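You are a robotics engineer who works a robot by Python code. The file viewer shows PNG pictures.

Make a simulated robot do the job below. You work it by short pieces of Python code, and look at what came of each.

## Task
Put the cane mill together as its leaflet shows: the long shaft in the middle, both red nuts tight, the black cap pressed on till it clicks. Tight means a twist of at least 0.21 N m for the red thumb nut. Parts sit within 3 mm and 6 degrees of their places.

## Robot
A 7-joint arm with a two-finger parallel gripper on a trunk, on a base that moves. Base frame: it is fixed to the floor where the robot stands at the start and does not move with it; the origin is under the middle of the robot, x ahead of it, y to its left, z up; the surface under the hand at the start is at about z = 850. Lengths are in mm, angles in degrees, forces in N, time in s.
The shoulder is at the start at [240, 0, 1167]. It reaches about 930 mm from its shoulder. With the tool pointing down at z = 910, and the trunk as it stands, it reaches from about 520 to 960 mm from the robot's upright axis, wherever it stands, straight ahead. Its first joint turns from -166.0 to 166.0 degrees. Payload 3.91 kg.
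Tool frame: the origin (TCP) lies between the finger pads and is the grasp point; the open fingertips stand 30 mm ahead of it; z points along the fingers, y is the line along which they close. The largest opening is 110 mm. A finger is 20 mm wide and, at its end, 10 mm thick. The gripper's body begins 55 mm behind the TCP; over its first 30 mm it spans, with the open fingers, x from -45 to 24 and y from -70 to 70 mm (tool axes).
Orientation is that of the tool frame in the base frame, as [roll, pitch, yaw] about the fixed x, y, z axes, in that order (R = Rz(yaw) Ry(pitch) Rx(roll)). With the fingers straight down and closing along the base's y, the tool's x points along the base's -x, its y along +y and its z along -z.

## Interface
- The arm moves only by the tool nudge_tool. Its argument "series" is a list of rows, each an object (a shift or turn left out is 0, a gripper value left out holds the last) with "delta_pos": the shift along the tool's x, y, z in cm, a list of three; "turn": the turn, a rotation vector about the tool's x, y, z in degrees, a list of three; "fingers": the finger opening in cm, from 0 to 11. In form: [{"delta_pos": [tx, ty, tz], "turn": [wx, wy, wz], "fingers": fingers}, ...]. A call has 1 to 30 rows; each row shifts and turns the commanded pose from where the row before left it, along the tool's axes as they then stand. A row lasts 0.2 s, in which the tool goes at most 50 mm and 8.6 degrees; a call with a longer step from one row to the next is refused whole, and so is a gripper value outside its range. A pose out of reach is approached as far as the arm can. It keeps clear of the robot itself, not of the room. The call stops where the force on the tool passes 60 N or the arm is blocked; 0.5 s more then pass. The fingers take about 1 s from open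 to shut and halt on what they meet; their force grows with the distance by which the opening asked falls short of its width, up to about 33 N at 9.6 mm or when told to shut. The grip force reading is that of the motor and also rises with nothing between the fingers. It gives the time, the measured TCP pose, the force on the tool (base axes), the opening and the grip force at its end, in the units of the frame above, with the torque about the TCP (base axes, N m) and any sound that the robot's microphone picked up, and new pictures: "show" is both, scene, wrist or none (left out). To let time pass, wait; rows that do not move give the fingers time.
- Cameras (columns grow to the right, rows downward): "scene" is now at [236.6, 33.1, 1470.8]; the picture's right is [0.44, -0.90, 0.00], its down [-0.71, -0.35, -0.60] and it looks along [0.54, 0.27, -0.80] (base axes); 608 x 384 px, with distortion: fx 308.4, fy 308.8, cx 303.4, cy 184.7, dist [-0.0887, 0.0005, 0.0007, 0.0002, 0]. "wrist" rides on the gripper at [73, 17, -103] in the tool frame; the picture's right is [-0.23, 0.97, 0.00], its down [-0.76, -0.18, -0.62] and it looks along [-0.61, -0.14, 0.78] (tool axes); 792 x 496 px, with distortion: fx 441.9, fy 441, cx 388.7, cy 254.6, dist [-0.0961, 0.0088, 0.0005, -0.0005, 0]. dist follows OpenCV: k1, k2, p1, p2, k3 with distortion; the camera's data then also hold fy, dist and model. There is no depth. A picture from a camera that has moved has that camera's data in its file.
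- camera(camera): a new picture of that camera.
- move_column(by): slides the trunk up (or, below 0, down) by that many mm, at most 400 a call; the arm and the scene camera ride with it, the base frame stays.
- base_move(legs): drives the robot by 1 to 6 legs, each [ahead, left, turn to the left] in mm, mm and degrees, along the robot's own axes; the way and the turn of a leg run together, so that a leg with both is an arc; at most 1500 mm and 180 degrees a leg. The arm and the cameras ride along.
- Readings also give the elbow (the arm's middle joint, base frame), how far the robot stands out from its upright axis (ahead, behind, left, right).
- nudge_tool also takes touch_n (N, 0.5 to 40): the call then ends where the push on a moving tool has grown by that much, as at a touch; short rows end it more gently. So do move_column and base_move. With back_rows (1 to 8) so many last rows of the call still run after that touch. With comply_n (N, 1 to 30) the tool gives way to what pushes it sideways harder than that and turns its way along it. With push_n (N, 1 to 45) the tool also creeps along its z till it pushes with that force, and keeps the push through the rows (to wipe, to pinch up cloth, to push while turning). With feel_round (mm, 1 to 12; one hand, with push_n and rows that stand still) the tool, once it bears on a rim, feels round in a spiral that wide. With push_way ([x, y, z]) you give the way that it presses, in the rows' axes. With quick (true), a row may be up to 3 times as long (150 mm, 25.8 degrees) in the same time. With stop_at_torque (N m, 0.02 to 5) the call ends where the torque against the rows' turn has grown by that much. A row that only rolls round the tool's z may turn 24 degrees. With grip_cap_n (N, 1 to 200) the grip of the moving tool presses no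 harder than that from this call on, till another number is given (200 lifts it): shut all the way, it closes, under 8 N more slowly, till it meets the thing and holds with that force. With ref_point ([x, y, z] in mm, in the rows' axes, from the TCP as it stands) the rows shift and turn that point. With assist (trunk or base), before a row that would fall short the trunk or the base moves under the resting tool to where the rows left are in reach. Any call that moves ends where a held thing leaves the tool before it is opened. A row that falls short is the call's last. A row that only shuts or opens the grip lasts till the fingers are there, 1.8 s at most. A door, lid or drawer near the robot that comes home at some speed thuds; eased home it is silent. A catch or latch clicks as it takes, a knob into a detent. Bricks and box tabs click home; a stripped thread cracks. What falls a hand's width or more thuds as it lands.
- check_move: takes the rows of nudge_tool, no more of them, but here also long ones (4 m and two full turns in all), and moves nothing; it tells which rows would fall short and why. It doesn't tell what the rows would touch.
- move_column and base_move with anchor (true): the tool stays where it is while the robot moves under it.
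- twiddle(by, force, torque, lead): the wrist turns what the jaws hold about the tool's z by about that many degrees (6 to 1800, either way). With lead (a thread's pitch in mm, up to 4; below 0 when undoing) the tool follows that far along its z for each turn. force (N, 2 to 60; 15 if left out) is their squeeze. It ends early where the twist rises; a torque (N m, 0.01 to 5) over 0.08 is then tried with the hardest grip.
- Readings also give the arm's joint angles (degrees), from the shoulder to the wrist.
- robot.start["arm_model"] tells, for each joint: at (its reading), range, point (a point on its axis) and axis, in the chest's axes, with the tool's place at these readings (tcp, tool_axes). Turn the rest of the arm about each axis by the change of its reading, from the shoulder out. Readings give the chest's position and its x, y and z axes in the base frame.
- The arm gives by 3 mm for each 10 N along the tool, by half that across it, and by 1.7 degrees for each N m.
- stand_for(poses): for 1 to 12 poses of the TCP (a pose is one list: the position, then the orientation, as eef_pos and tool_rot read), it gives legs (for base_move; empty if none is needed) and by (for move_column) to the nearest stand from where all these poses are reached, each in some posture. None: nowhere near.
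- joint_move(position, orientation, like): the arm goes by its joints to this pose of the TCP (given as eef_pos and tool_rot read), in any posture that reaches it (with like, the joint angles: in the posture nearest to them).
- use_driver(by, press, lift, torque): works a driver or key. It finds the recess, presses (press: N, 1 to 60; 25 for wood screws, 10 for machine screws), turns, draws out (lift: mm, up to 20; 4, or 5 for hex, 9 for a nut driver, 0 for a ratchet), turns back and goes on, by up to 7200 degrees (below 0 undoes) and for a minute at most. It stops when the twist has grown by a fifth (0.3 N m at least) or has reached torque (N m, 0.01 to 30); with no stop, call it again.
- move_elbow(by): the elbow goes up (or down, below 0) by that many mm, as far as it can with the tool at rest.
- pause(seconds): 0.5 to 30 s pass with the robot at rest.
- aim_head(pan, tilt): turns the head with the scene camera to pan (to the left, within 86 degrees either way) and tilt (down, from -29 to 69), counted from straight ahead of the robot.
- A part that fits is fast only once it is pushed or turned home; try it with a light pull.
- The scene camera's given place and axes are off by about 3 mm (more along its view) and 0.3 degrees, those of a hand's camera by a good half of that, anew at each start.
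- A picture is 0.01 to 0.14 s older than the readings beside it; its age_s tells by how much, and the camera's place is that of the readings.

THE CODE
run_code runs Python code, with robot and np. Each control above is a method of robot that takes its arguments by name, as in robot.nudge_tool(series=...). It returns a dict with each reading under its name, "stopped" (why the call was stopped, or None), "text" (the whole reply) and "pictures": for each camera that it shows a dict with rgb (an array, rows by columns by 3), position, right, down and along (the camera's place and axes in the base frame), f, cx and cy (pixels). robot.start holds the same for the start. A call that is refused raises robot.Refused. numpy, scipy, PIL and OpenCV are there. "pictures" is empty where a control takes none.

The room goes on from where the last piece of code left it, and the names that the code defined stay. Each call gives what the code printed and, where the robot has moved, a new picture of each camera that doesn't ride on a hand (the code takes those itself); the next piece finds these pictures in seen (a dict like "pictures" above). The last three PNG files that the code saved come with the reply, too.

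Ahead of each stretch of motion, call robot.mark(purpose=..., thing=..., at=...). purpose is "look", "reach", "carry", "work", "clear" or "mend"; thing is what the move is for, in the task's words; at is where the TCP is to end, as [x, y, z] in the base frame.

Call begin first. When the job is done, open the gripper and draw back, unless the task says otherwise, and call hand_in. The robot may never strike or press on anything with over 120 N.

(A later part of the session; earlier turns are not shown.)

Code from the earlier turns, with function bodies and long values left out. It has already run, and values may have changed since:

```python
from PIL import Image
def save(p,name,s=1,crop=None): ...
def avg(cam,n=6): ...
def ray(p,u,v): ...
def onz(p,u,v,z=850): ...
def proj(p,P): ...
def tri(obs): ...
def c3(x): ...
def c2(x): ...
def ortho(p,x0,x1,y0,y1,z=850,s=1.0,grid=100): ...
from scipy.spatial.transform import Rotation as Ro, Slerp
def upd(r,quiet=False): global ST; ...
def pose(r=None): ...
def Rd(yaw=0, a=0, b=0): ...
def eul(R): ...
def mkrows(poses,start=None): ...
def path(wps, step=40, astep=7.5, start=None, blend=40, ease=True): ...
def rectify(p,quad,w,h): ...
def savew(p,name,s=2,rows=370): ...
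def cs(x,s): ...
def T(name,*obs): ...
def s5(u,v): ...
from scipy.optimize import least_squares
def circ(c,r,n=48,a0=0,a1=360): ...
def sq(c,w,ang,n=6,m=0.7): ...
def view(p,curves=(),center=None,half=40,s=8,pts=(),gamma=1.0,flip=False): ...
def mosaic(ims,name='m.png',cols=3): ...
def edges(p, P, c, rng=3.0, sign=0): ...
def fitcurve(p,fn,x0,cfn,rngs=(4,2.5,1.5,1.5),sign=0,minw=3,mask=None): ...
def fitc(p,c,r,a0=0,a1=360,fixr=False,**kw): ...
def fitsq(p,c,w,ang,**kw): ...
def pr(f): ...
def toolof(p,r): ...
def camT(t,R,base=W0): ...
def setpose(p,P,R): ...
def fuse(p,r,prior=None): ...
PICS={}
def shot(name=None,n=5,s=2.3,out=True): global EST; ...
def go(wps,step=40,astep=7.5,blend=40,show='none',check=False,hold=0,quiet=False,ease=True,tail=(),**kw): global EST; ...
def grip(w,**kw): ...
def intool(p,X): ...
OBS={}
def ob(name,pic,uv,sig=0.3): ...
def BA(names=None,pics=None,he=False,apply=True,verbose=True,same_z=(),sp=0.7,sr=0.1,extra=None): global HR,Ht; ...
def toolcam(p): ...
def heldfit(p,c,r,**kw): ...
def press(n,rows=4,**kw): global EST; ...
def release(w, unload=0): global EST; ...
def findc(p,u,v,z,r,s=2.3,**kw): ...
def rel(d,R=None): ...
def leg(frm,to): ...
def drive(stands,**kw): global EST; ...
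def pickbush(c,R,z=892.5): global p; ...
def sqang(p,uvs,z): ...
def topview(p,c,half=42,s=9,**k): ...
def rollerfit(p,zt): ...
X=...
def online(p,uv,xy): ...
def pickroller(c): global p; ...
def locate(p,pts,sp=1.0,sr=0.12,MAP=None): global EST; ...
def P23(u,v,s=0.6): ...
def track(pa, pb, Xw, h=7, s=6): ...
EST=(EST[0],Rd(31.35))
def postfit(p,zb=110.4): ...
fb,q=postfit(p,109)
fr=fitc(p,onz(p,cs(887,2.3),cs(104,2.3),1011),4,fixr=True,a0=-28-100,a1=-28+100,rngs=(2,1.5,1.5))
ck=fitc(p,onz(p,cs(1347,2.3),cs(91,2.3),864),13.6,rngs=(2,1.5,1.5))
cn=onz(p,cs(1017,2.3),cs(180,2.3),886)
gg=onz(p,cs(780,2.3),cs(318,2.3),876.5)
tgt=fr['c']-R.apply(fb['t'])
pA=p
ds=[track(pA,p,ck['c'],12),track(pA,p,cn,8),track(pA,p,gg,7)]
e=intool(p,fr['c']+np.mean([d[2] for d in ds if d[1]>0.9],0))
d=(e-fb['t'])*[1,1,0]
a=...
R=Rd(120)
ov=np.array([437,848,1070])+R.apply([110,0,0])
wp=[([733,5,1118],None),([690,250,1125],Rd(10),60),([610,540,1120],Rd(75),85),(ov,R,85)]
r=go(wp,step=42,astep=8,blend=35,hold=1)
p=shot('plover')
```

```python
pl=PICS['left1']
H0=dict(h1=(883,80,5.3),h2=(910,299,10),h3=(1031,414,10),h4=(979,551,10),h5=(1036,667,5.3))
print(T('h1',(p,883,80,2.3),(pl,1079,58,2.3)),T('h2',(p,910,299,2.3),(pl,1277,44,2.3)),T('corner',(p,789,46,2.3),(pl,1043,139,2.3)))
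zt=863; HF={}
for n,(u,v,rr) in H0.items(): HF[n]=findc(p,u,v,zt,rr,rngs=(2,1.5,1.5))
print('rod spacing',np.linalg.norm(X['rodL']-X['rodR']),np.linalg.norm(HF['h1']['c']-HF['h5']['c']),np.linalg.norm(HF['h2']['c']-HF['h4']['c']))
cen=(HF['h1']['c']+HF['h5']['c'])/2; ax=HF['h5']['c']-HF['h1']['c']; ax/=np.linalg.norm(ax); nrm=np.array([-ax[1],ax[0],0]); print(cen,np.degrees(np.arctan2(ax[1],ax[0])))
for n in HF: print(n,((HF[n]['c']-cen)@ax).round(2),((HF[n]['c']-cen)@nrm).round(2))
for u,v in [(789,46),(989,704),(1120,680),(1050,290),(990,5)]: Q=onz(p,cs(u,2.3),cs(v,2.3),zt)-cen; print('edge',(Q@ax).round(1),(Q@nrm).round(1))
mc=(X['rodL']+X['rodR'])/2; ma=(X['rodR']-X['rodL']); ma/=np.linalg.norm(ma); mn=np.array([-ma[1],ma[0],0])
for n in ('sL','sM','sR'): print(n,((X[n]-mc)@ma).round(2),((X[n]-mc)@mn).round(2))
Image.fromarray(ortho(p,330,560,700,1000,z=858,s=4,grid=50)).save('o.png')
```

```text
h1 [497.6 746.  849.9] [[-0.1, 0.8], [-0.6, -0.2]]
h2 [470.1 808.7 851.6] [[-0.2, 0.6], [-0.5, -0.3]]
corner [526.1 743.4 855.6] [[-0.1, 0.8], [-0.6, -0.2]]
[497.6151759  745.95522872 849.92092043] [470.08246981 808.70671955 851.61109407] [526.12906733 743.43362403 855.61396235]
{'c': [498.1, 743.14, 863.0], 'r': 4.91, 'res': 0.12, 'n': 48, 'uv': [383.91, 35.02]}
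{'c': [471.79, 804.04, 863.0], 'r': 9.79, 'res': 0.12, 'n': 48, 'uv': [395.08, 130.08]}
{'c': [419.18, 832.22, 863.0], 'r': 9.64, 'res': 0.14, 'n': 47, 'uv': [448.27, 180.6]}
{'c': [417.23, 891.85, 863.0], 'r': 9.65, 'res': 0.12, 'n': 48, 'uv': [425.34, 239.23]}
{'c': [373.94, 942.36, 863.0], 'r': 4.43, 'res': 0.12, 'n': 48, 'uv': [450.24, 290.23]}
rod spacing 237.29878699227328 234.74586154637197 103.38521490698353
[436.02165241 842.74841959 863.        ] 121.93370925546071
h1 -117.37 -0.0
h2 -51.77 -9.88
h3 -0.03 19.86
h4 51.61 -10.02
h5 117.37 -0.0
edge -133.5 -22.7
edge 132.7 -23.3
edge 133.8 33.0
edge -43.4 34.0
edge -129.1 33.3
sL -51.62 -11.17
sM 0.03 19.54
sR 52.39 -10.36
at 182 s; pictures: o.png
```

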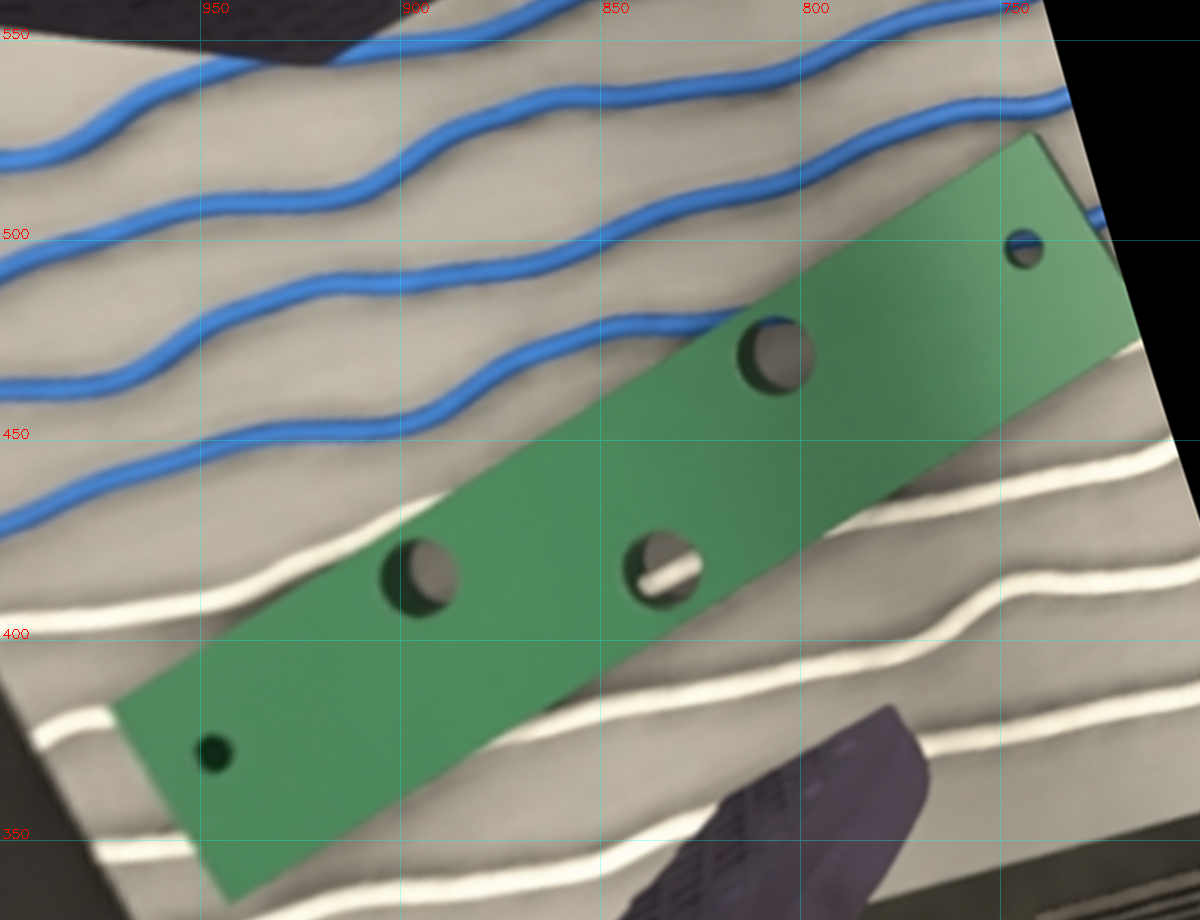

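```python
for n in HF: ob('P'+n,'plover',HF[n]['uv'])
zt=861; HF={n:fitc(p,onz(p,*HF[n]['uv'],zt),H0[n][2],rngs=(2,1.5,1.5)) for n in HF}
cen=(HF['h1']['c']+HF['h5']['c'])/2; gc=cen+nrm*5.3; R=Rd(121.93); print(gc)
r=go([([gc[0],gc[1],950],R,70),([gc[0],gc[1],920],R,66)],step=35,blend=20,hold=1)
p=shot('plmid')
H2={}
for n in ('h2','h3','h4'):
    H2[n]=fitc(p,HF[n]['c'],9.9,rngs=(8,5,3,1.5)); pr(H2[n]); ob('P'+n,'plmid',H2[n]['uv'])
for n in H2: print(n,tri([(PICS[k],*OBS['P'+n][k][0]) for k in OBS['P'+n]]))
print(np.linalg.norm(H2['h3']['c']-H2['h4']['c']),np.linalg.norm(H2['h2']['c']-H2['h4']['c']))
```

```text
[431.01031839 840.98728039 861.        ]
t 183.4 pos [430.1, 842.0, 918.5] rot [-179.8, 0.0, -57.8] F [-1.1, 0.1, 0.0] T [-0.04, 0.03, -0.02] op 66.1 gf 0.0 
   J [1.0, 94.6, -100.1, 112.6, 90.2, -78.9, 3.6] elb [607.7, 534.6, 1193.5] base [37.3, 354.8, 14.7] chestz 1169.0 | stopped: None | joints allow a turn about the tool's z of: [170.0, -170.0]
shot plmid tool [430.81 840.89 918.73] [-179.78, -0.06, -57.79]
{'c': [472.53, 806.27, 861.0], 'r': 10.16, 'res': 0.11, 'n': 31, 'uv': [303.07, 16.69]}
{'c': [419.03, 834.85, 861.0], 'r': 9.93, 'res': 0.21, 'n': 45, 'uv': [422.84, 141.35]}
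{'c': [417.07, 895.51, 861.0], 'r': 9.86, 'res': 0.12, 'n': 48, 'uv': [378.07, 258.43]}
h2 (array([471.99908607, 805.48133681, 861.28048318]), [array([-0.9,  0.8]), array([ 2. , -1.7])])
h3 (array([417.21591687, 836.63622726, 855.08084325]), [array([-0.8,  0.4]), array([ 1.7, -0.8])])
h4 (array([420.77207489, 883.86499897, 875.36858277]), [array([0.3, 0.5]), array([-0.5, -1. ])])
60.69302046436538 105.0725669776651
at 183 s; pictures: scene, w.png
```

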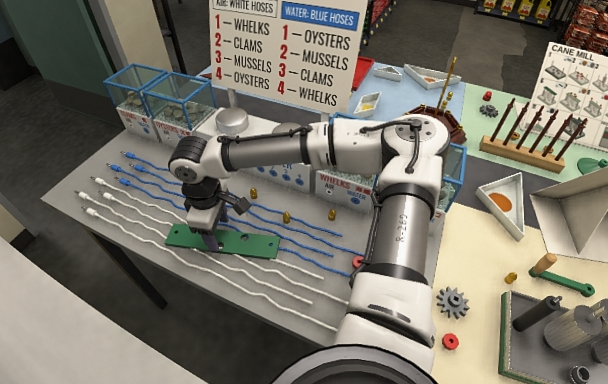

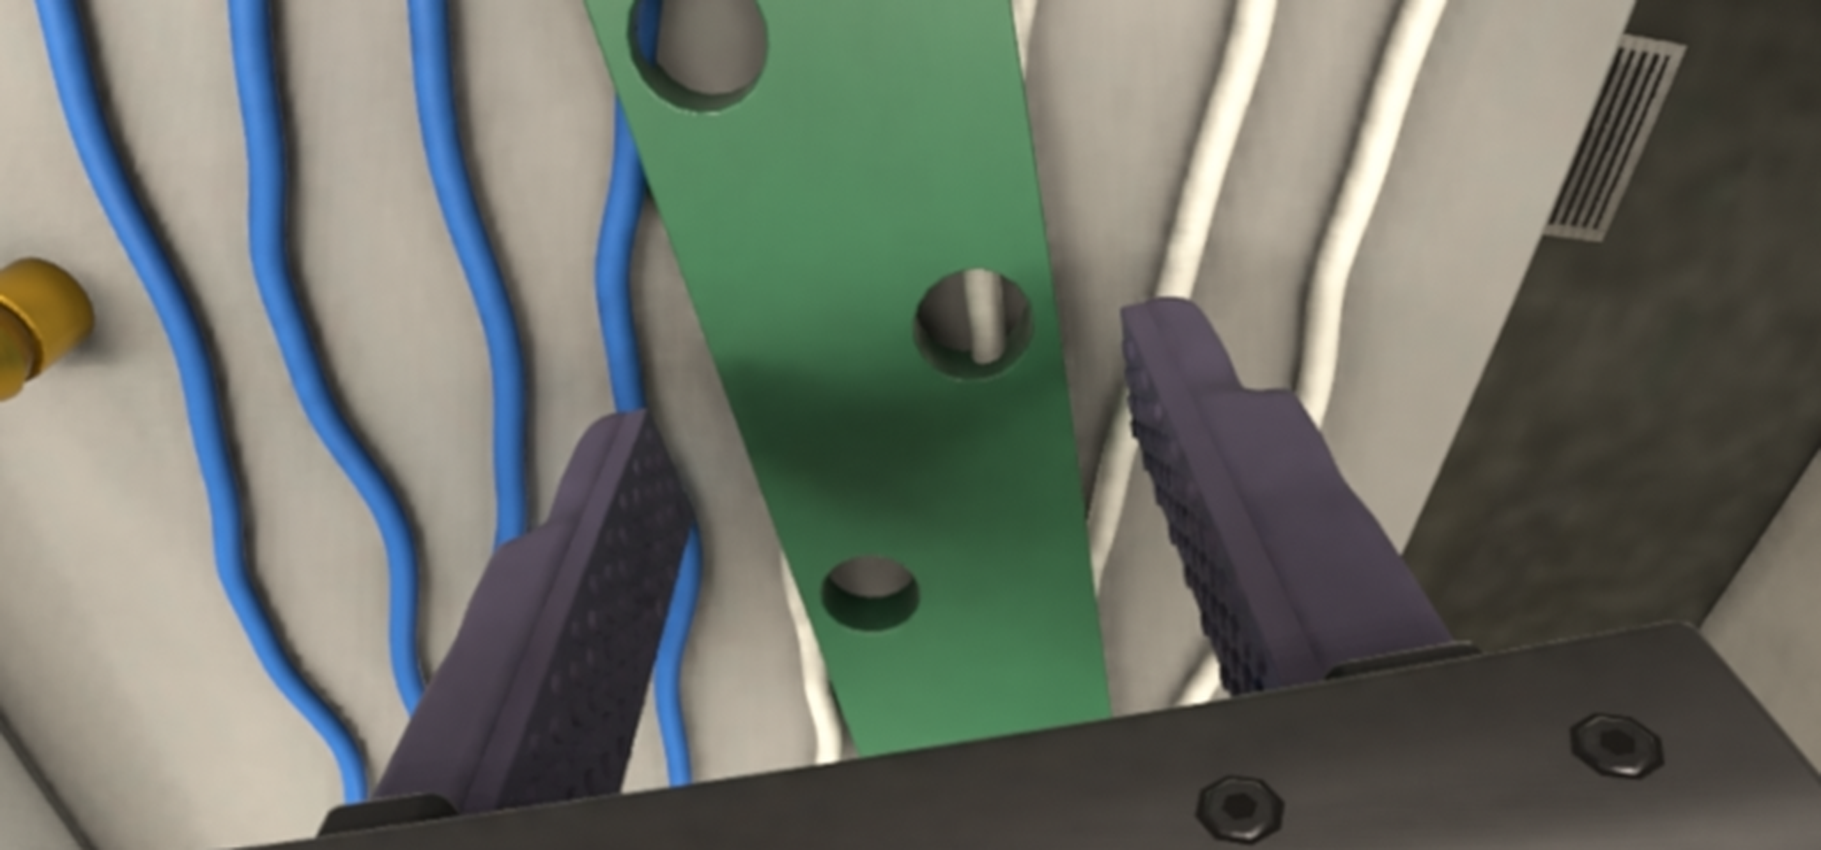

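```python
zt=862.6; H2={n:fitc(p,onz(p,*H2[n]['uv'],zt),9.9,rngs=(2,1.5)) for n in H2}
PLm=dict(h2=(-52.0,-10.0),h3=(0,20.0),h4=(52.0,-10.0),h1=(-118.65,0),h5=(118.65,0))
def rigid(A,B):
    A=np.array(A,float);B=np.array(B,float)[:,:2]; a,b=A.mean(0),B.mean(0); Hm=(A-a).T@(B-b); th=np.arctan2(Hm[0,1]-Hm[1,0],Hm[0,0]+Hm[1,1])
    Rm=np.array([[np.cos(th),-np.sin(th)],[np.sin(th),np.cos(th)]]); t=b-Rm@a; return t,np.degrees(th),(A@Rm.T+t-B).round(2)
t_,th,res=rigid([PLm[n] for n in H2],[H2[n]['c'] for n in H2]); print(t_,th,res.tolist())
ax=np.array([np.cos(np.radians(th)),np.sin(np.radians(th)),0]); nrm=np.array([-ax[1],ax[0],0]); cen=np.r_[t_,zt]
for u,v in [(585,3),(858,752),(1010,3),(1110,714)]: Q=onz(p,cs(u,2.3),cs(v,2.3),zt)-cen; print('edge',(Q@ax).round(1),(Q@nrm).round(1))
gc=cen+nrm*5.1; R=Rd(th)
r=go([([gc[0],gc[1],902],R,65)],step=15)
r=go([([gc[0],gc[1],885.8],R,65)],step=4,touch_n=4,ease=False)
p=shot('plpre')
```

```text
[436.3871964 844.8001258] 121.87084625860128 [[-0.01, -0.0], [0.02, 0.03], [-0.01, -0.02]]
edge -60.4 -23.9
edge 96.3 -23.6
edge -46.8 33.8
edge 96.5 33.6
t 184.4 pos [432.7, 842.6, 902.3] rot [-179.8, 0.0, -58.1] F [-0.7, 0.2, -0.7] T [-0.01, 0.02, -0.03] op 64.9 gf 0.1 
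   J [0.8, 93.1, -101.6, 111.8, 88.4, -78.1, 3.6] elb [607.4, 535.5, 1182.5] base [37.3, 354.8, 14.7] chestz 1169.0 | stopped: None | joints allow a turn about the tool's z of: [170.0, -170.0]
t 185.7 pos [431.8, 841.7, 886.5] rot [179.6, -0.1, -58.1] F [0.1, -0.4, -0.8] T [0.03, 0.01, 0.0] op 64.9 gf 0.1 
   J [0.5, 91.6, -102.9, 111.0, 87.2, -77.4, 3.2] elb [606.2, 534.3, 1172.7] base [37.3, 354.8, 14.7] chestz 1169.0 | stopped: None | joints allow a turn about the tool's z of: [170.0, -170.0]
shot plpre tool [432.42 841.78 886.24] [179.55, -0.07, -58.12]
at 186 s; pictures: scene, w.png
```

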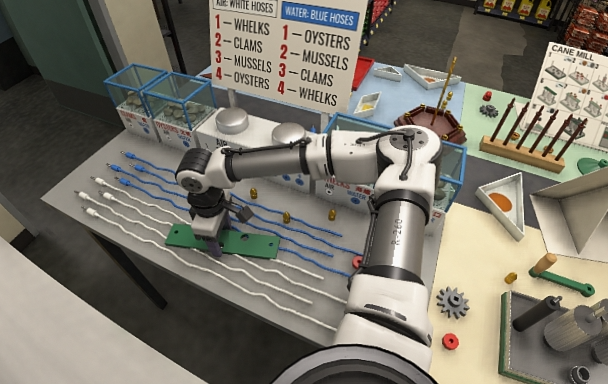

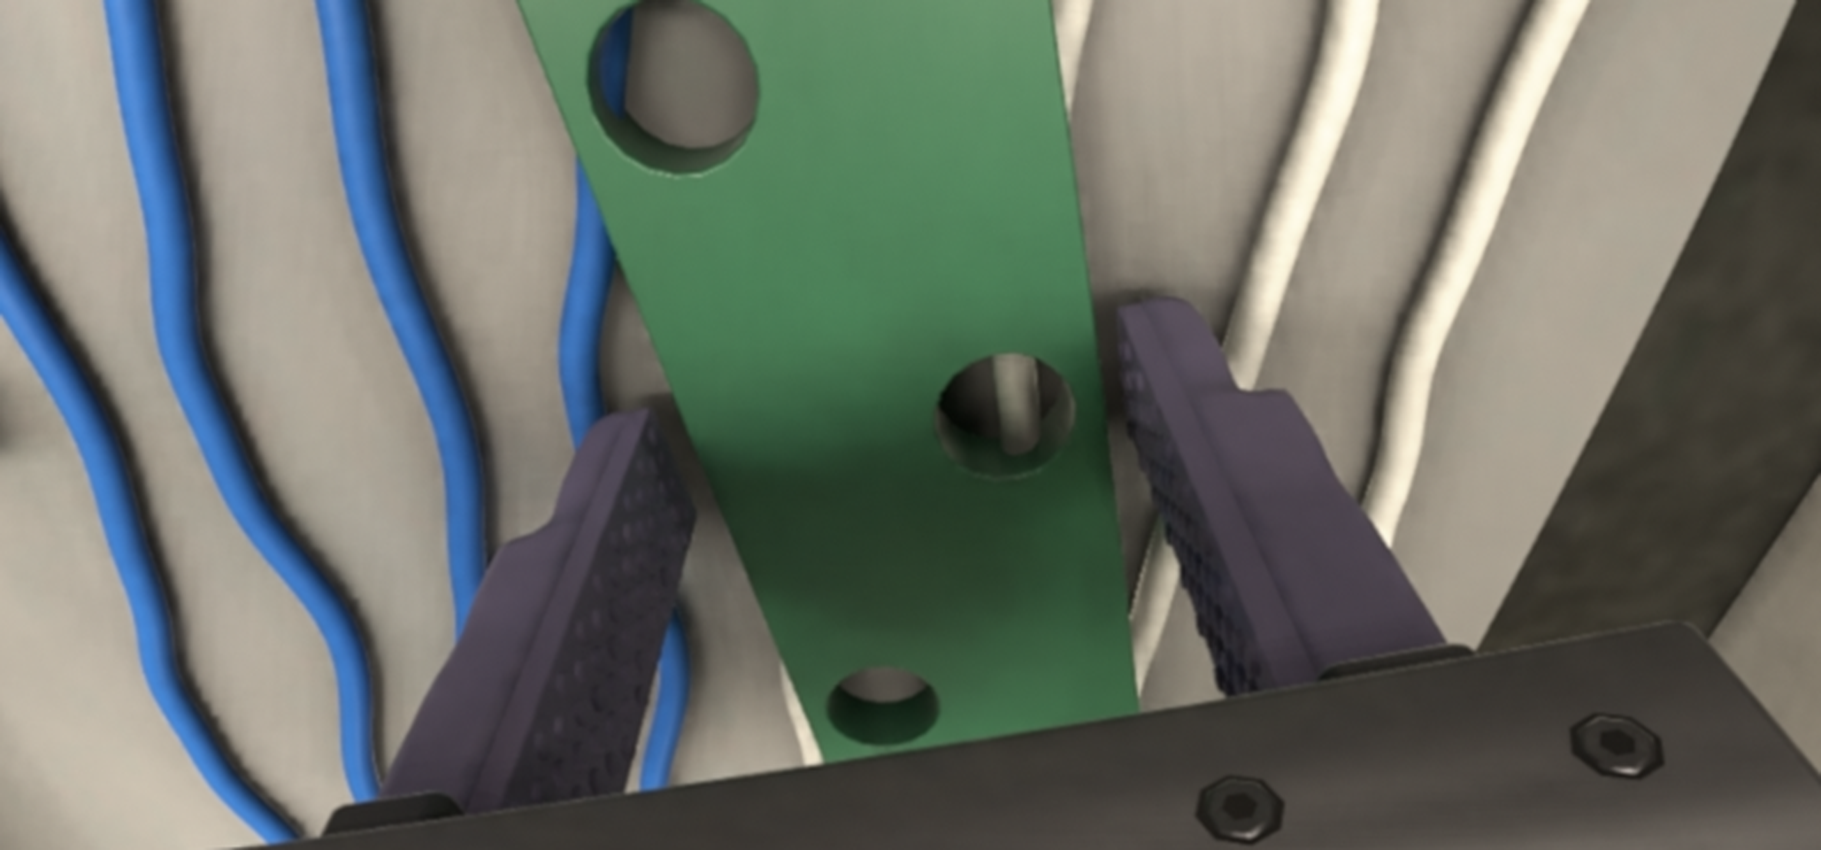

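```python
def platefit(p,x0=None,skip=None):
    # frame of toolcam: x=-toolx, y=tooly, z=-toolz.  plate coords: along, across, up
    q=toolcam(p); x=np.array(x0 if x0 is not None else [0,-5.1,-23.5,0,0,0.])
    def W(x,P): return Ro.from_euler('xyz',x[3:],degrees=True).apply(P)+x[:3]
    cur=[(circ([*PLm[n],0],9.93),np.array([*PLm[n],0])) for n in ('h2','h3','h4')]
    for yy in (-23.7,33.7):
        for a0,a1 in ((-50,-18),(25,55)):
            P=np.array([[a,yy,0] for a in np.linspace(a0,a1,14)]); cur.append((P,np.array([(a0+a1)/2,5,0])))
    for rg in (8,5,3,1.5,1.5):
        D=[]
        for i,(P,c) in enumerate(cur):
            if skip and i in skip: continue
            e,n,w=edges(q,W(x,P),W(x,c),rg); ok=w>2; D.append((P[ok],e[ok],n[ok]))
        P=np.vstack([d[0] for d in D]); e=np.vstack([d[1] for d in D]); n=np.vstack([d[2] for d in D])
        s=least_squares(lambda x:((proj(q,W(x,P))-e)*n).sum(1),x,loss='cauchy',f_scale=0.3); x=s.x
    print('plate in hand',x.round(2),'res',np.median(np.abs(s.fun)).round(2),len(P))
    im=view(q,[W(x,c[0]) for c in cur],center=(390,170),half=(200,170),s=2.5,gamma=0.8)
    return x,im
xp,im=platefit(p)
if xp[2]<-23.2: r=go([(rel([0,0,min(1.2,-xp[2]-22.8)]),None)])
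r=grip(0); assert 52<r['opening']<59
robot.mark(purpose='carry',thing='green top plate',at=[704,119,1022])
r=go([(EST[0]+[0,0,40],None)],step=14,hold=2)
p=shot('plup',out=False); xp2,im2=platefit(p,xp); mosaic([im,im2])
```

```text
plate in hand [  0.56  -3.89 -23.9   -1.45   0.59  -0.14] res 0.25 185
t 186.2 pos [434.2, 843.0, 885.9] rot [179.7, -0.1, -58.0] F [0.7, 0.7, 0.2] T [-0.01, 0.0, 0.0] op 64.9 gf 0.1 
   J [0.5, 91.5, -103.0, 110.8, 87.2, -77.4, 3.1] elb [606.2, 534.3, 1172.7] base [37.3, 354.8, 14.7] chestz 1169.0 | stopped: None | joints allow a turn about the tool's z of: [170.0, -170.0]
t 187.3 pos [433.8, 842.9, 885.9] rot [179.6, 0.0, -58.1] F [0.6, 1.3, 0.2] T [-0.08, 0.05, -0.07] op 57.6 gf 32.8 
   J [0.5, 91.5, -102.9, 110.8, 87.2, -77.4, 3.1] elb [606.3, 536.8, 1170.9] base [37.3, 354.8, 14.7] chestz 1169.0 | stopped: None | mean force: [-0.28, 0.1, 0.28] joints allow a turn about the tool's z of: [170.0, -170.0]
t 188.6 pos [432.6, 843.8, 926.3] rot [179.6, -0.1, -58.1] F [-0.5, 0.0, -5.3] T [0.01, -0.02, 0.01] op 57.6 gf 32.4 
   J [1.1, 94.6, -99.0, 111.9, 91.3, -79.9, 3.0] elb [604.9, 532.6, 1194.1] base [37.3, 354.8, 14.7] chestz 1168.9 | stopped: None | mean force: [0.01, 0.21, -4.61] joints allow a turn about the tool's z of: [170.0, -170.0]
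shot plup tool [433.15 843.06 925.84] [179.6, -0.05, -58.1]
plate in hand [  0.57  -4.71 -22.77  -1.27   0.6   -0.12] res 0.22 184
at 189 s; pictures: scene, m.png
```

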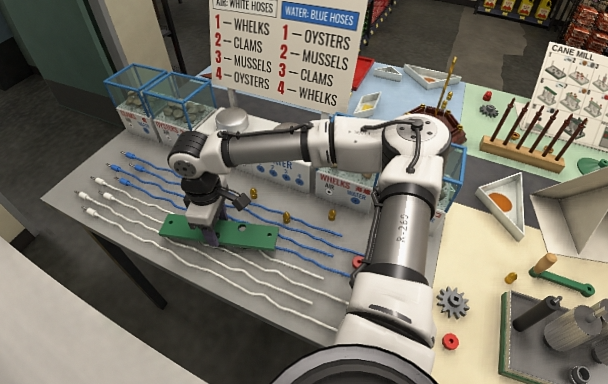

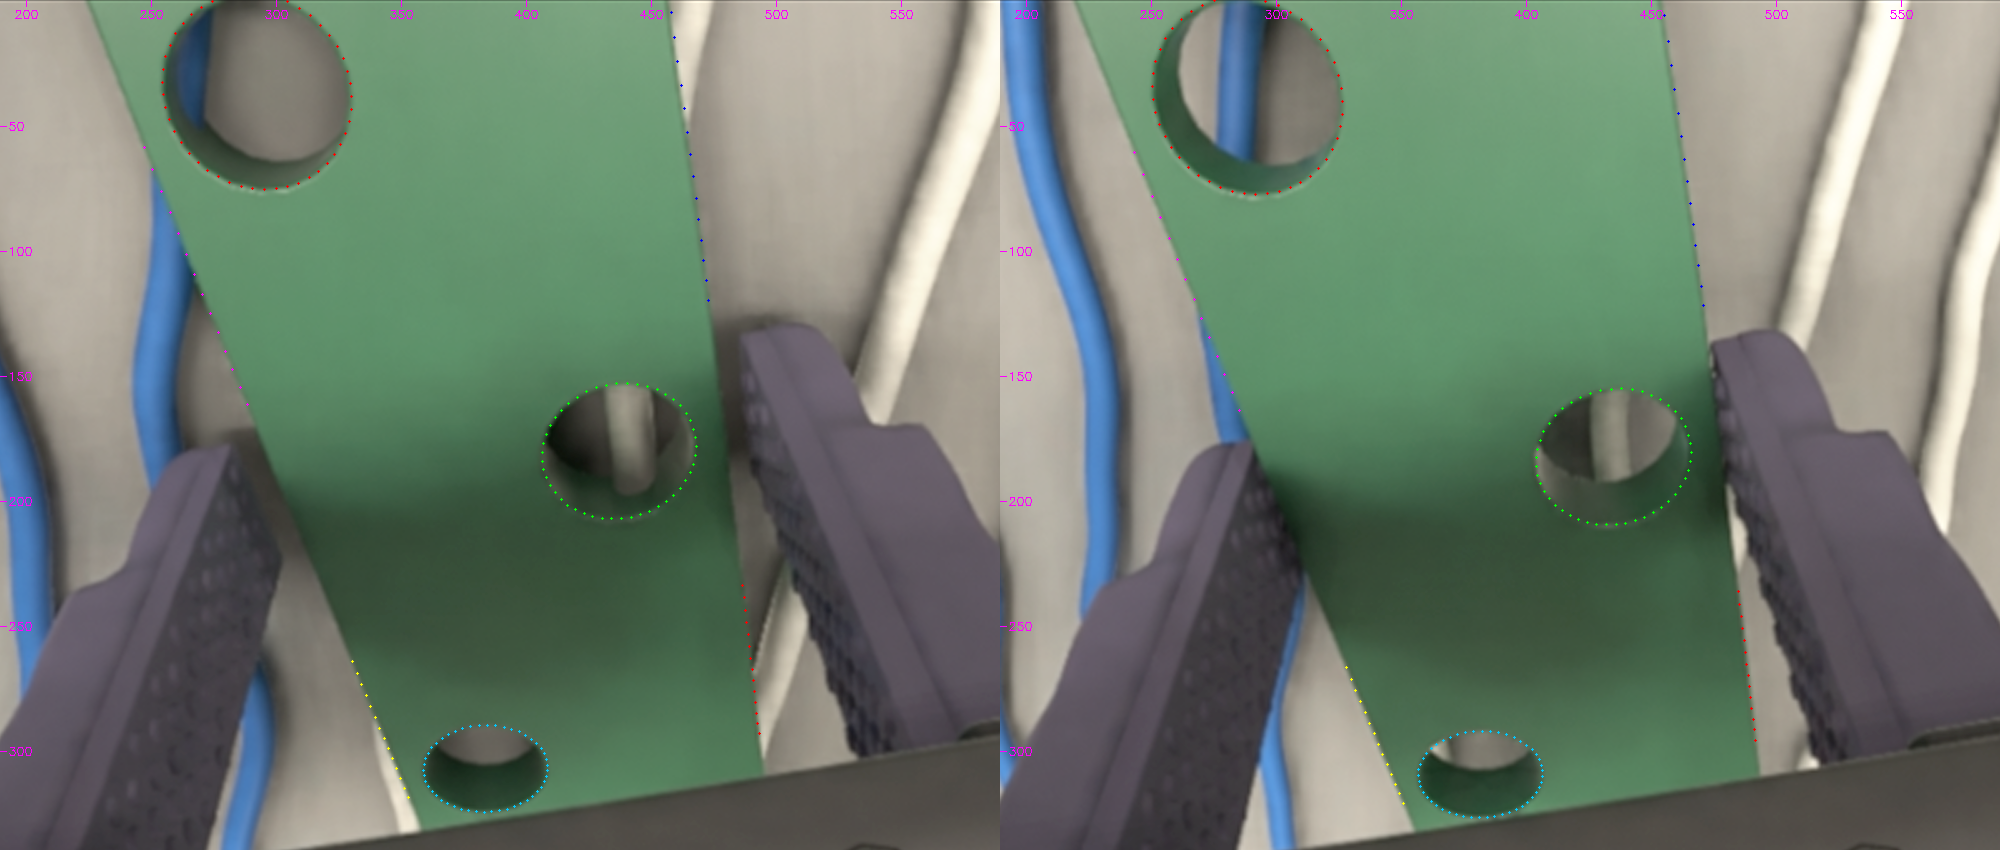

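```python
R=Rd(-73.5); a=EST[0].copy()
wp=[([a[0]+15,a[1]-15,1120],Rd(112)),([570,600,1145],Rd(45)),([700,330,1140],Rd(-40)),([766,160,1125],R),([770,139,1112],R)]
go(wp,check=True)
r=go(wp,step=36,astep=6.5,blend=50,hold=2)
p=shot('plmill'); xp3,im=platefit(p,xp2)
```

```text
every row is in reach
t 197.0 pos [766.5, 136.8, 1110.7] rot [179.7, 0.0, 106.4] F [-0.4, 0.4, -4.9] T [0.02, 0.02, 0.0] op 57.6 gf 33.0 
   J [86.2, 106.2, -86.4, 81.9, 105.5, -95.4, 85.2] elb [409.2, 97.3, 1272.8] base [37.3, 354.8, 14.7] chestz 1168.8 | stopped: None | mean force: [-0.09, -0.33, -4.77] joints allow a turn about the tool's z of: [80.0, -250.0]
shot plmill tool [ 766.5   137.26 1110.82] [179.69, 0.01, 106.38]
plate in hand [ 6.700e-01 -4.710e+00 -2.282e+01 -9.300e-01  5.600e-01 -1.000e-02] res 0.25 191
at 197 s; pictures: scene, w.png
```

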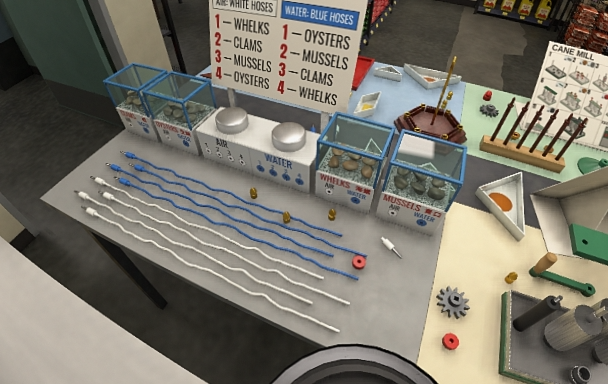

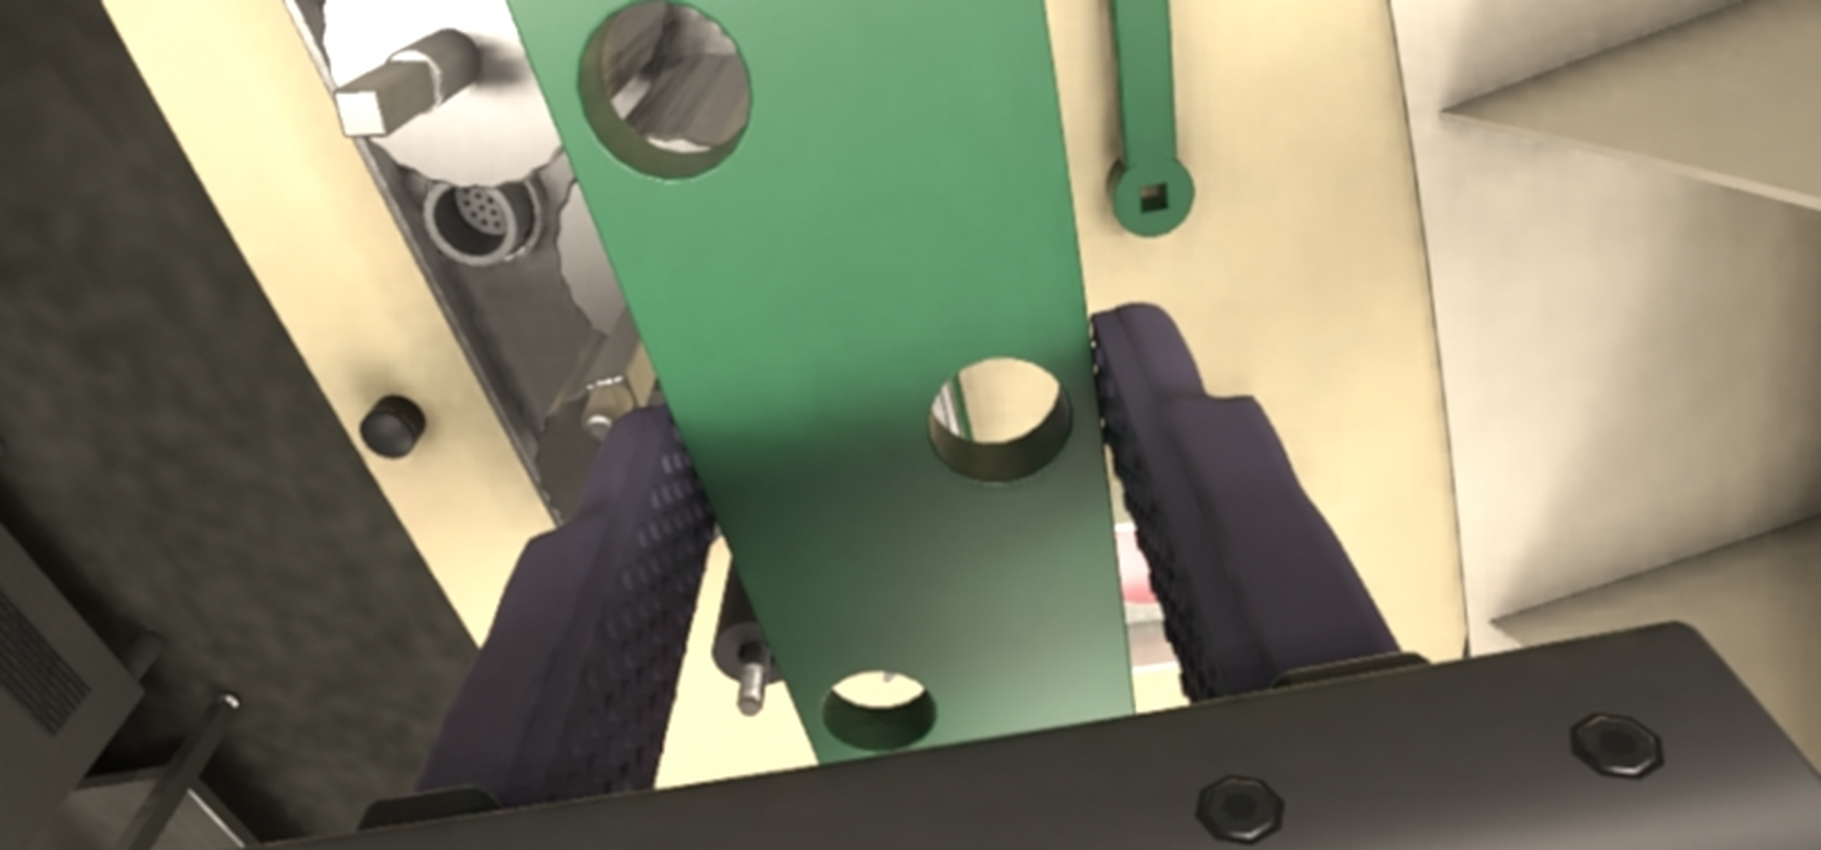

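```python
X['tipM']=np.array([718.2,123.0,1065]); X['tipL']=np.array([674.3,164.2,1032.]); X['tipR']=np.array([704.35,64.1,1032.]); X['strT']=np.array([634.7,98.2,900.])
ck=fitc(p,onz(p,cs(1154,2.3),cs(197,2.3),863.7),13.7,rngs=(2,1.5,1.5)); pr(ck)
st=fitc(p,onz(p,cs(470,2.3),cs(222,2.3),900),14.3,rngs=(2,1.5,1.5),mask=lambda P,uv:uv[:,1]>86); pr(st)
locate(p,dict(rodR=P23(749,707,0.7),crank=(*ck['uv'],0.5),strT=(*st['uv'],0.8),tipM=P23(598,428,1.5),tipL=P23(360,114,1.5)),sp=1.5,sr=0.15)
print('cap',onz(p,cs(385,2.3),cs(433,2.3),868))
F=Ro.from_matrix(np.diag([-1.,1,-1]))
def platetarget(xp,mc,ang,z):
    # tool pose that puts the plate level, its origin at mc, top face at z
    Rp=Ro.from_euler('z',ang,degrees=True); Rq=Rp*Ro.from_euler('xyz',xp[3:],degrees=True).inv()
    return np.array([mc[0],mc[1],z])-Rq.apply(xp[:3]),Rq*F
xpm=np.mean([xp2,xp3],0); xpm[3]*=0.5
mc=(X['rodL']+X['rodR'])/2+mn*(-0.3); ang=np.degrees(np.arctan2(ma[1],ma[0])); print(mc,ang)
P_,R=platetarget(xpm,mc,ang,1085); print(P_,eul(R))
r=go([(P_+[0,0,0],R)],step=22,hold=1)
p=shot('pl1')
```

```text
{'c': [858.51, 107.42, 863.7], 'r': 13.96, 'res': 0.14, 'n': 42, 'uv': [501.4, 85.71]}
{'c': [637.58, 100.33, 900.0], 'r': 14.46, 'res': 0.12, 'n': 31, 'uv': [203.95, 95.87]}
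locate [-0.27 -0.51  1.11 -0.03  0.12  0.01] {'rodR': [-0.7, 0.1], 'crank': [0.3, -0.3], 'strT': [-1.9, 1.3], 'tipM': [0.7, -0.6], 'tipL': [2.8, 0.2]}
cap [572.99309446   1.47405849 868.        ]
[ 699.13076268  117.40993017 1011.84554285] -73.5180848565474
[ 703.19341094  119.50432461 1107.83191366] [179.45, 0.58, 106.54]
t 198.2 pos [703.4, 119.9, 1108.8] rot [179.5, 0.3, 106.4] F [0.1, 0.0, -4.8] T [0.05, 0.01, 0.05] op 57.6 gf 33.3 
   J [97.4, 106.2, -84.1, 93.4, 106.3, -94.2, 85.7] elb [343.7, 77.6, 1273.4] base [37.3, 354.8, 14.7] chestz 1169.5 | stopped: None | joints allow a turn about the tool's z of: [70.0, -260.0]
shot pl1 tool [ 703.64  120.03 1108.74] [179.5, 0.25, 106.39]
at 198 s; pictures: scene, w.png
```

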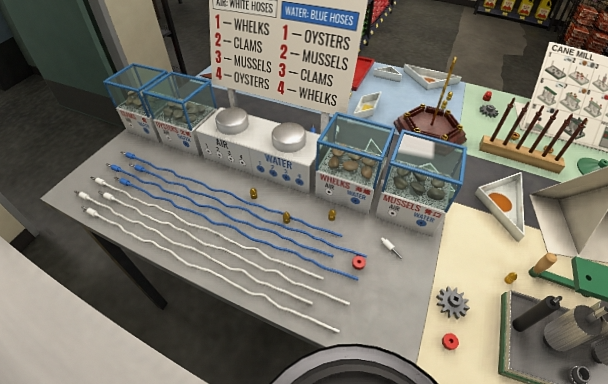

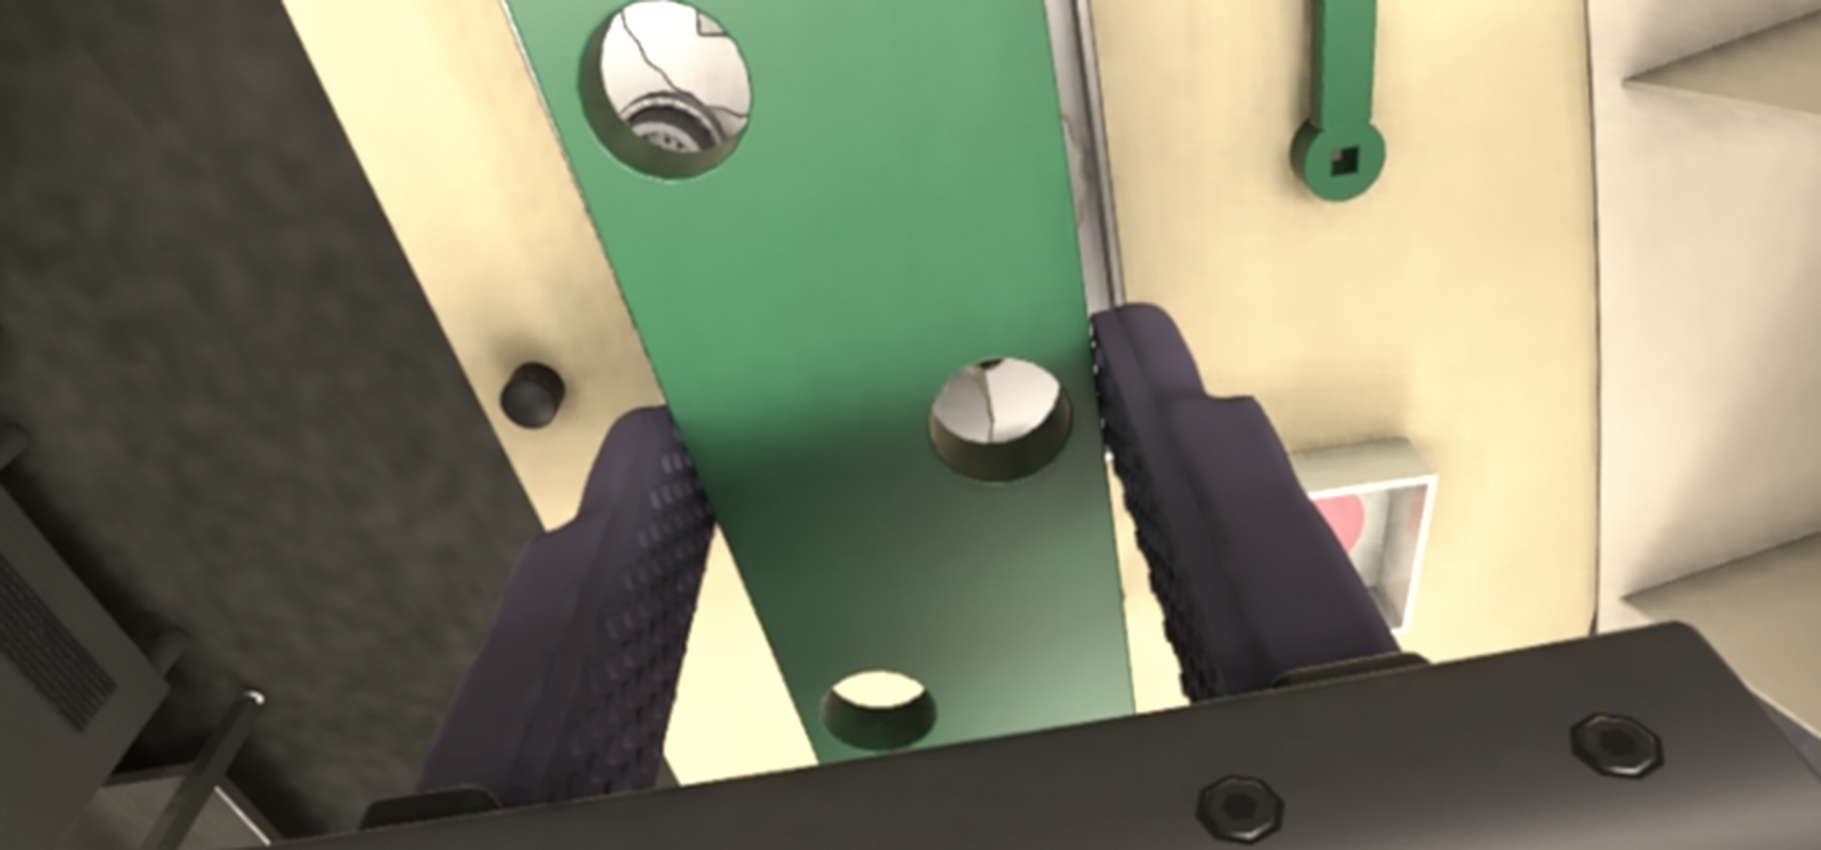

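```python
r=go([([P_[0],P_[1],1049],R)],step=6,touch_n=5)
p=shot('pl2'); xp4,im=platefit(p,xp3)
mosaic([view(p,center=(290,45),half=45,s=7),view(p,center=(436,230),half=(45,80),s=5),view(p,center=(383,305),half=45,s=7)])
```

```text
t 201.2 pos [702.1, 121.6, 1045.9] rot [179.3, 0.7, 106.3] F [0.4, -0.4, -4.3] T [0.03, 0.02, -0.01] op 57.6 gf 33.0 
   J [97.9, 101.5, -88.4, 96.9, 100.9, -89.5, 87.3] elb [343.5, 66.4, 1244.0] base [37.3, 354.8, 14.7] chestz 1169.5 | stopped: None | joints allow a turn about the tool's z of: [80.0, -260.0]
shot pl2 tool [ 702.66  121.19 1046.02] [179.3, 0.65, 106.35]
plate in hand [  0.66  -4.74 -22.74  -0.64   0.36  -0.07] res 0.24 179
at 201 s; pictures: scene, w.png, m.png
```

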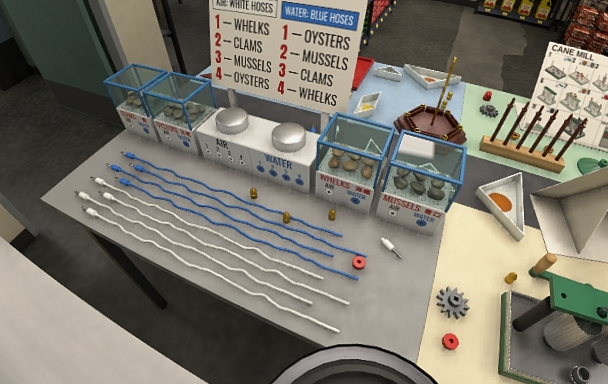

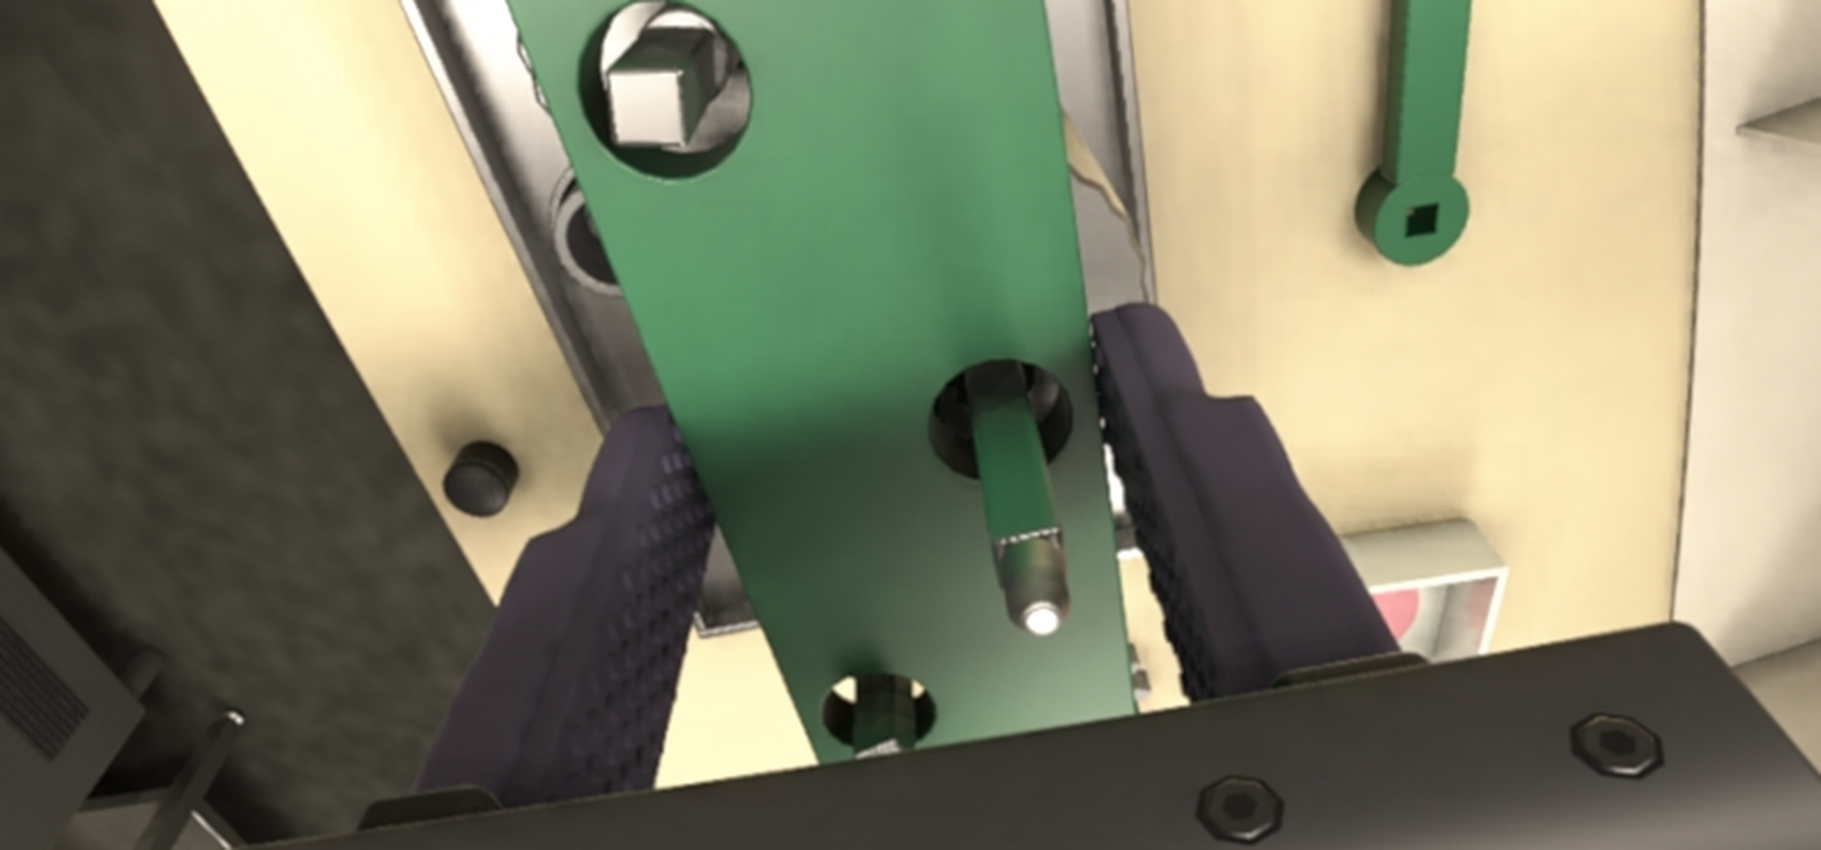

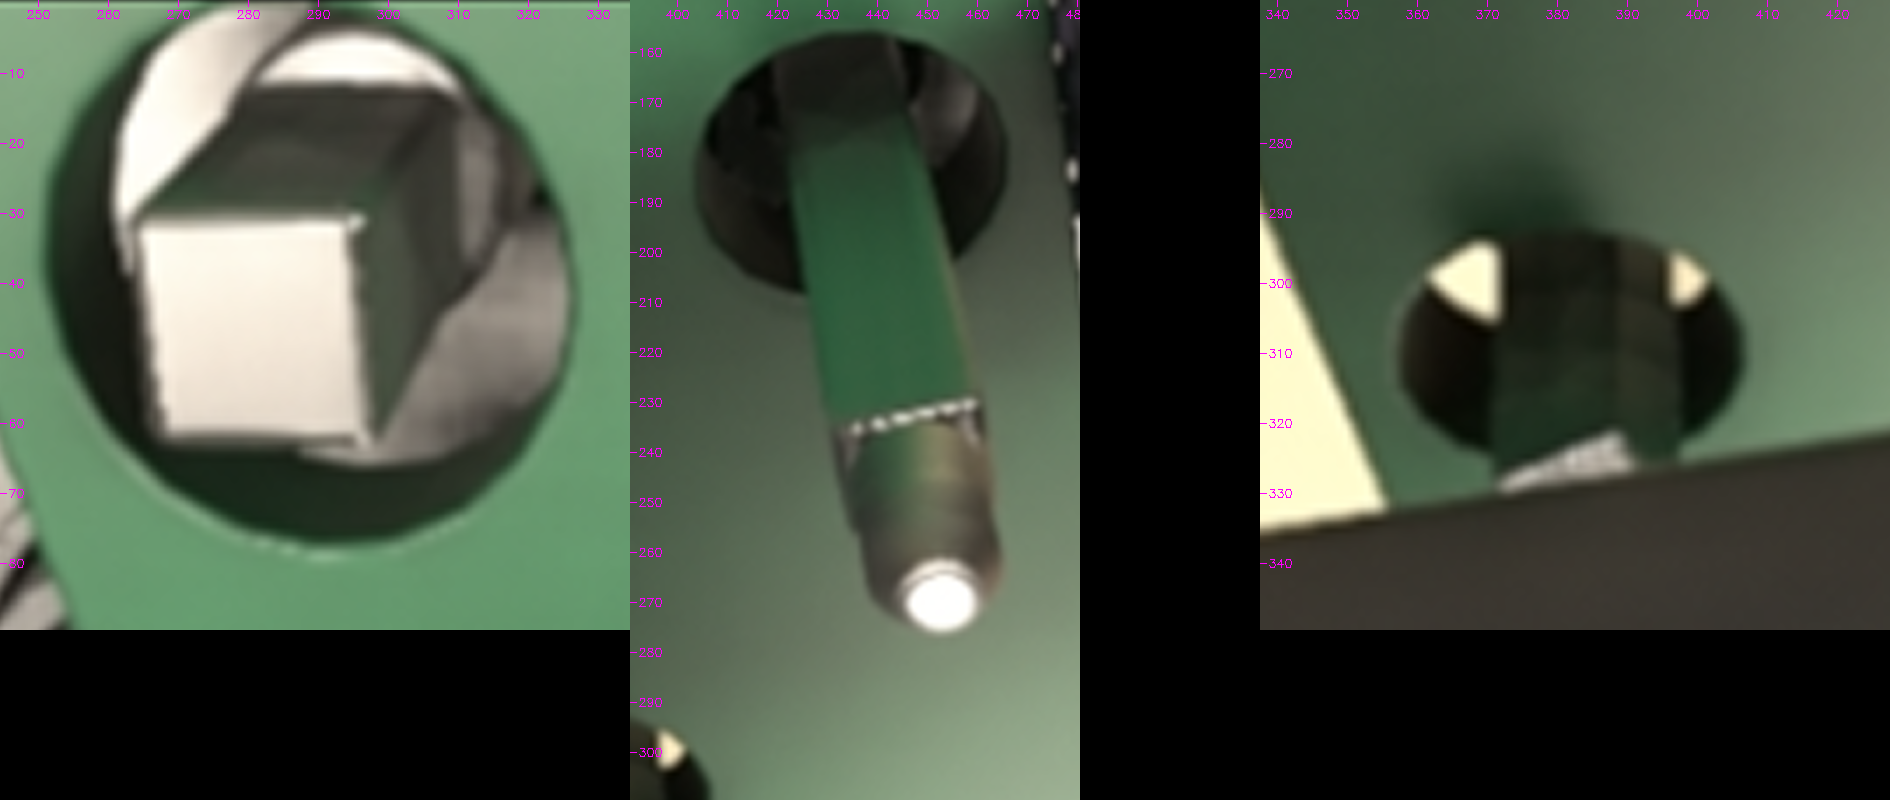

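```python
ck=fitc(p,onz(p,cs(1421,2.3),cs(219,2.3),863.7),13.7,rngs=(2,1.5,1.5)); pr(ck)
locate(p,dict(crank=(*ck['uv'],0.7),tipM=(452.7,270,1.5),tipL=(281.1,46.9,1.5)),sp=1.5,sr=0.15)
def platepts(p,xp):
    Rq=p['tR']*F.inv(); return {n:p['tp']+Rq.apply(Ro.from_euler('xyz',xp[3:],degrees=True).apply([*v,0])+xp[:3]) for n,v in PLm.items()}
xpm=np.mean([xp3,xp4],0); PP=platepts(p,xpm)
for n,m in (('h1','rodL'),('h2','sL'),('h3','sM'),('h4','sR'),('h5','rodR')): d=X[m]-PP[n]; print(n,PP[n].round(1),'along',(d@ma).round(2),'across',(d@mn).round(2))
for n,uv,z in (('h2',(281.1,46.9),1032),('h3',(452.7,270),1065),('h4',(384,310),PP['h4'][2])): d=onz(p,*uv,z)-PP[n]; print('direct',n,(d@ma).round(2),(d@mn).round(2))
sqang(p,[(263.5,30.5),(296,30.5),(298.5,63.5),(266.5,63),(263.5,30.5)],1032)
```

```text
{'c': [858.58, 108.59, 863.7], 'r': 13.93, 'res': 0.1, 'n': 39, 'uv': [617.94, 95.45]}
locate [ 0.14 -2.16 -0.46  0.01  0.04  0.03] {'crank': [-0.1, -0.1], 'tipM': [0.2, -0.4], 'tipL': [-0.1, 0.8]}
h1 [ 665.4  230.7 1022.4] along -0.4 across 0.51
h2 [ 674.5  164.  1022.6] along 0.01 across -0.5
h3 [ 718.   122.5 1022.7] along -0.41 across 0.33
h4 [ 703.8   64.2 1022.9] along 0.02 across 0.55
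h5 [ 732.2    3.  1023.1] along -0.4 across 1.07
direct h2 -0.47 -0.08
direct h3 -0.3 0.29
direct h4 0.09 0.8
[ 673.5  165.1 1032. ] [7.8 7.8 8.  7.7] [1.8 1.3 1.  0. ]
at 201 s; pictures: none, as the robot has not moved
```

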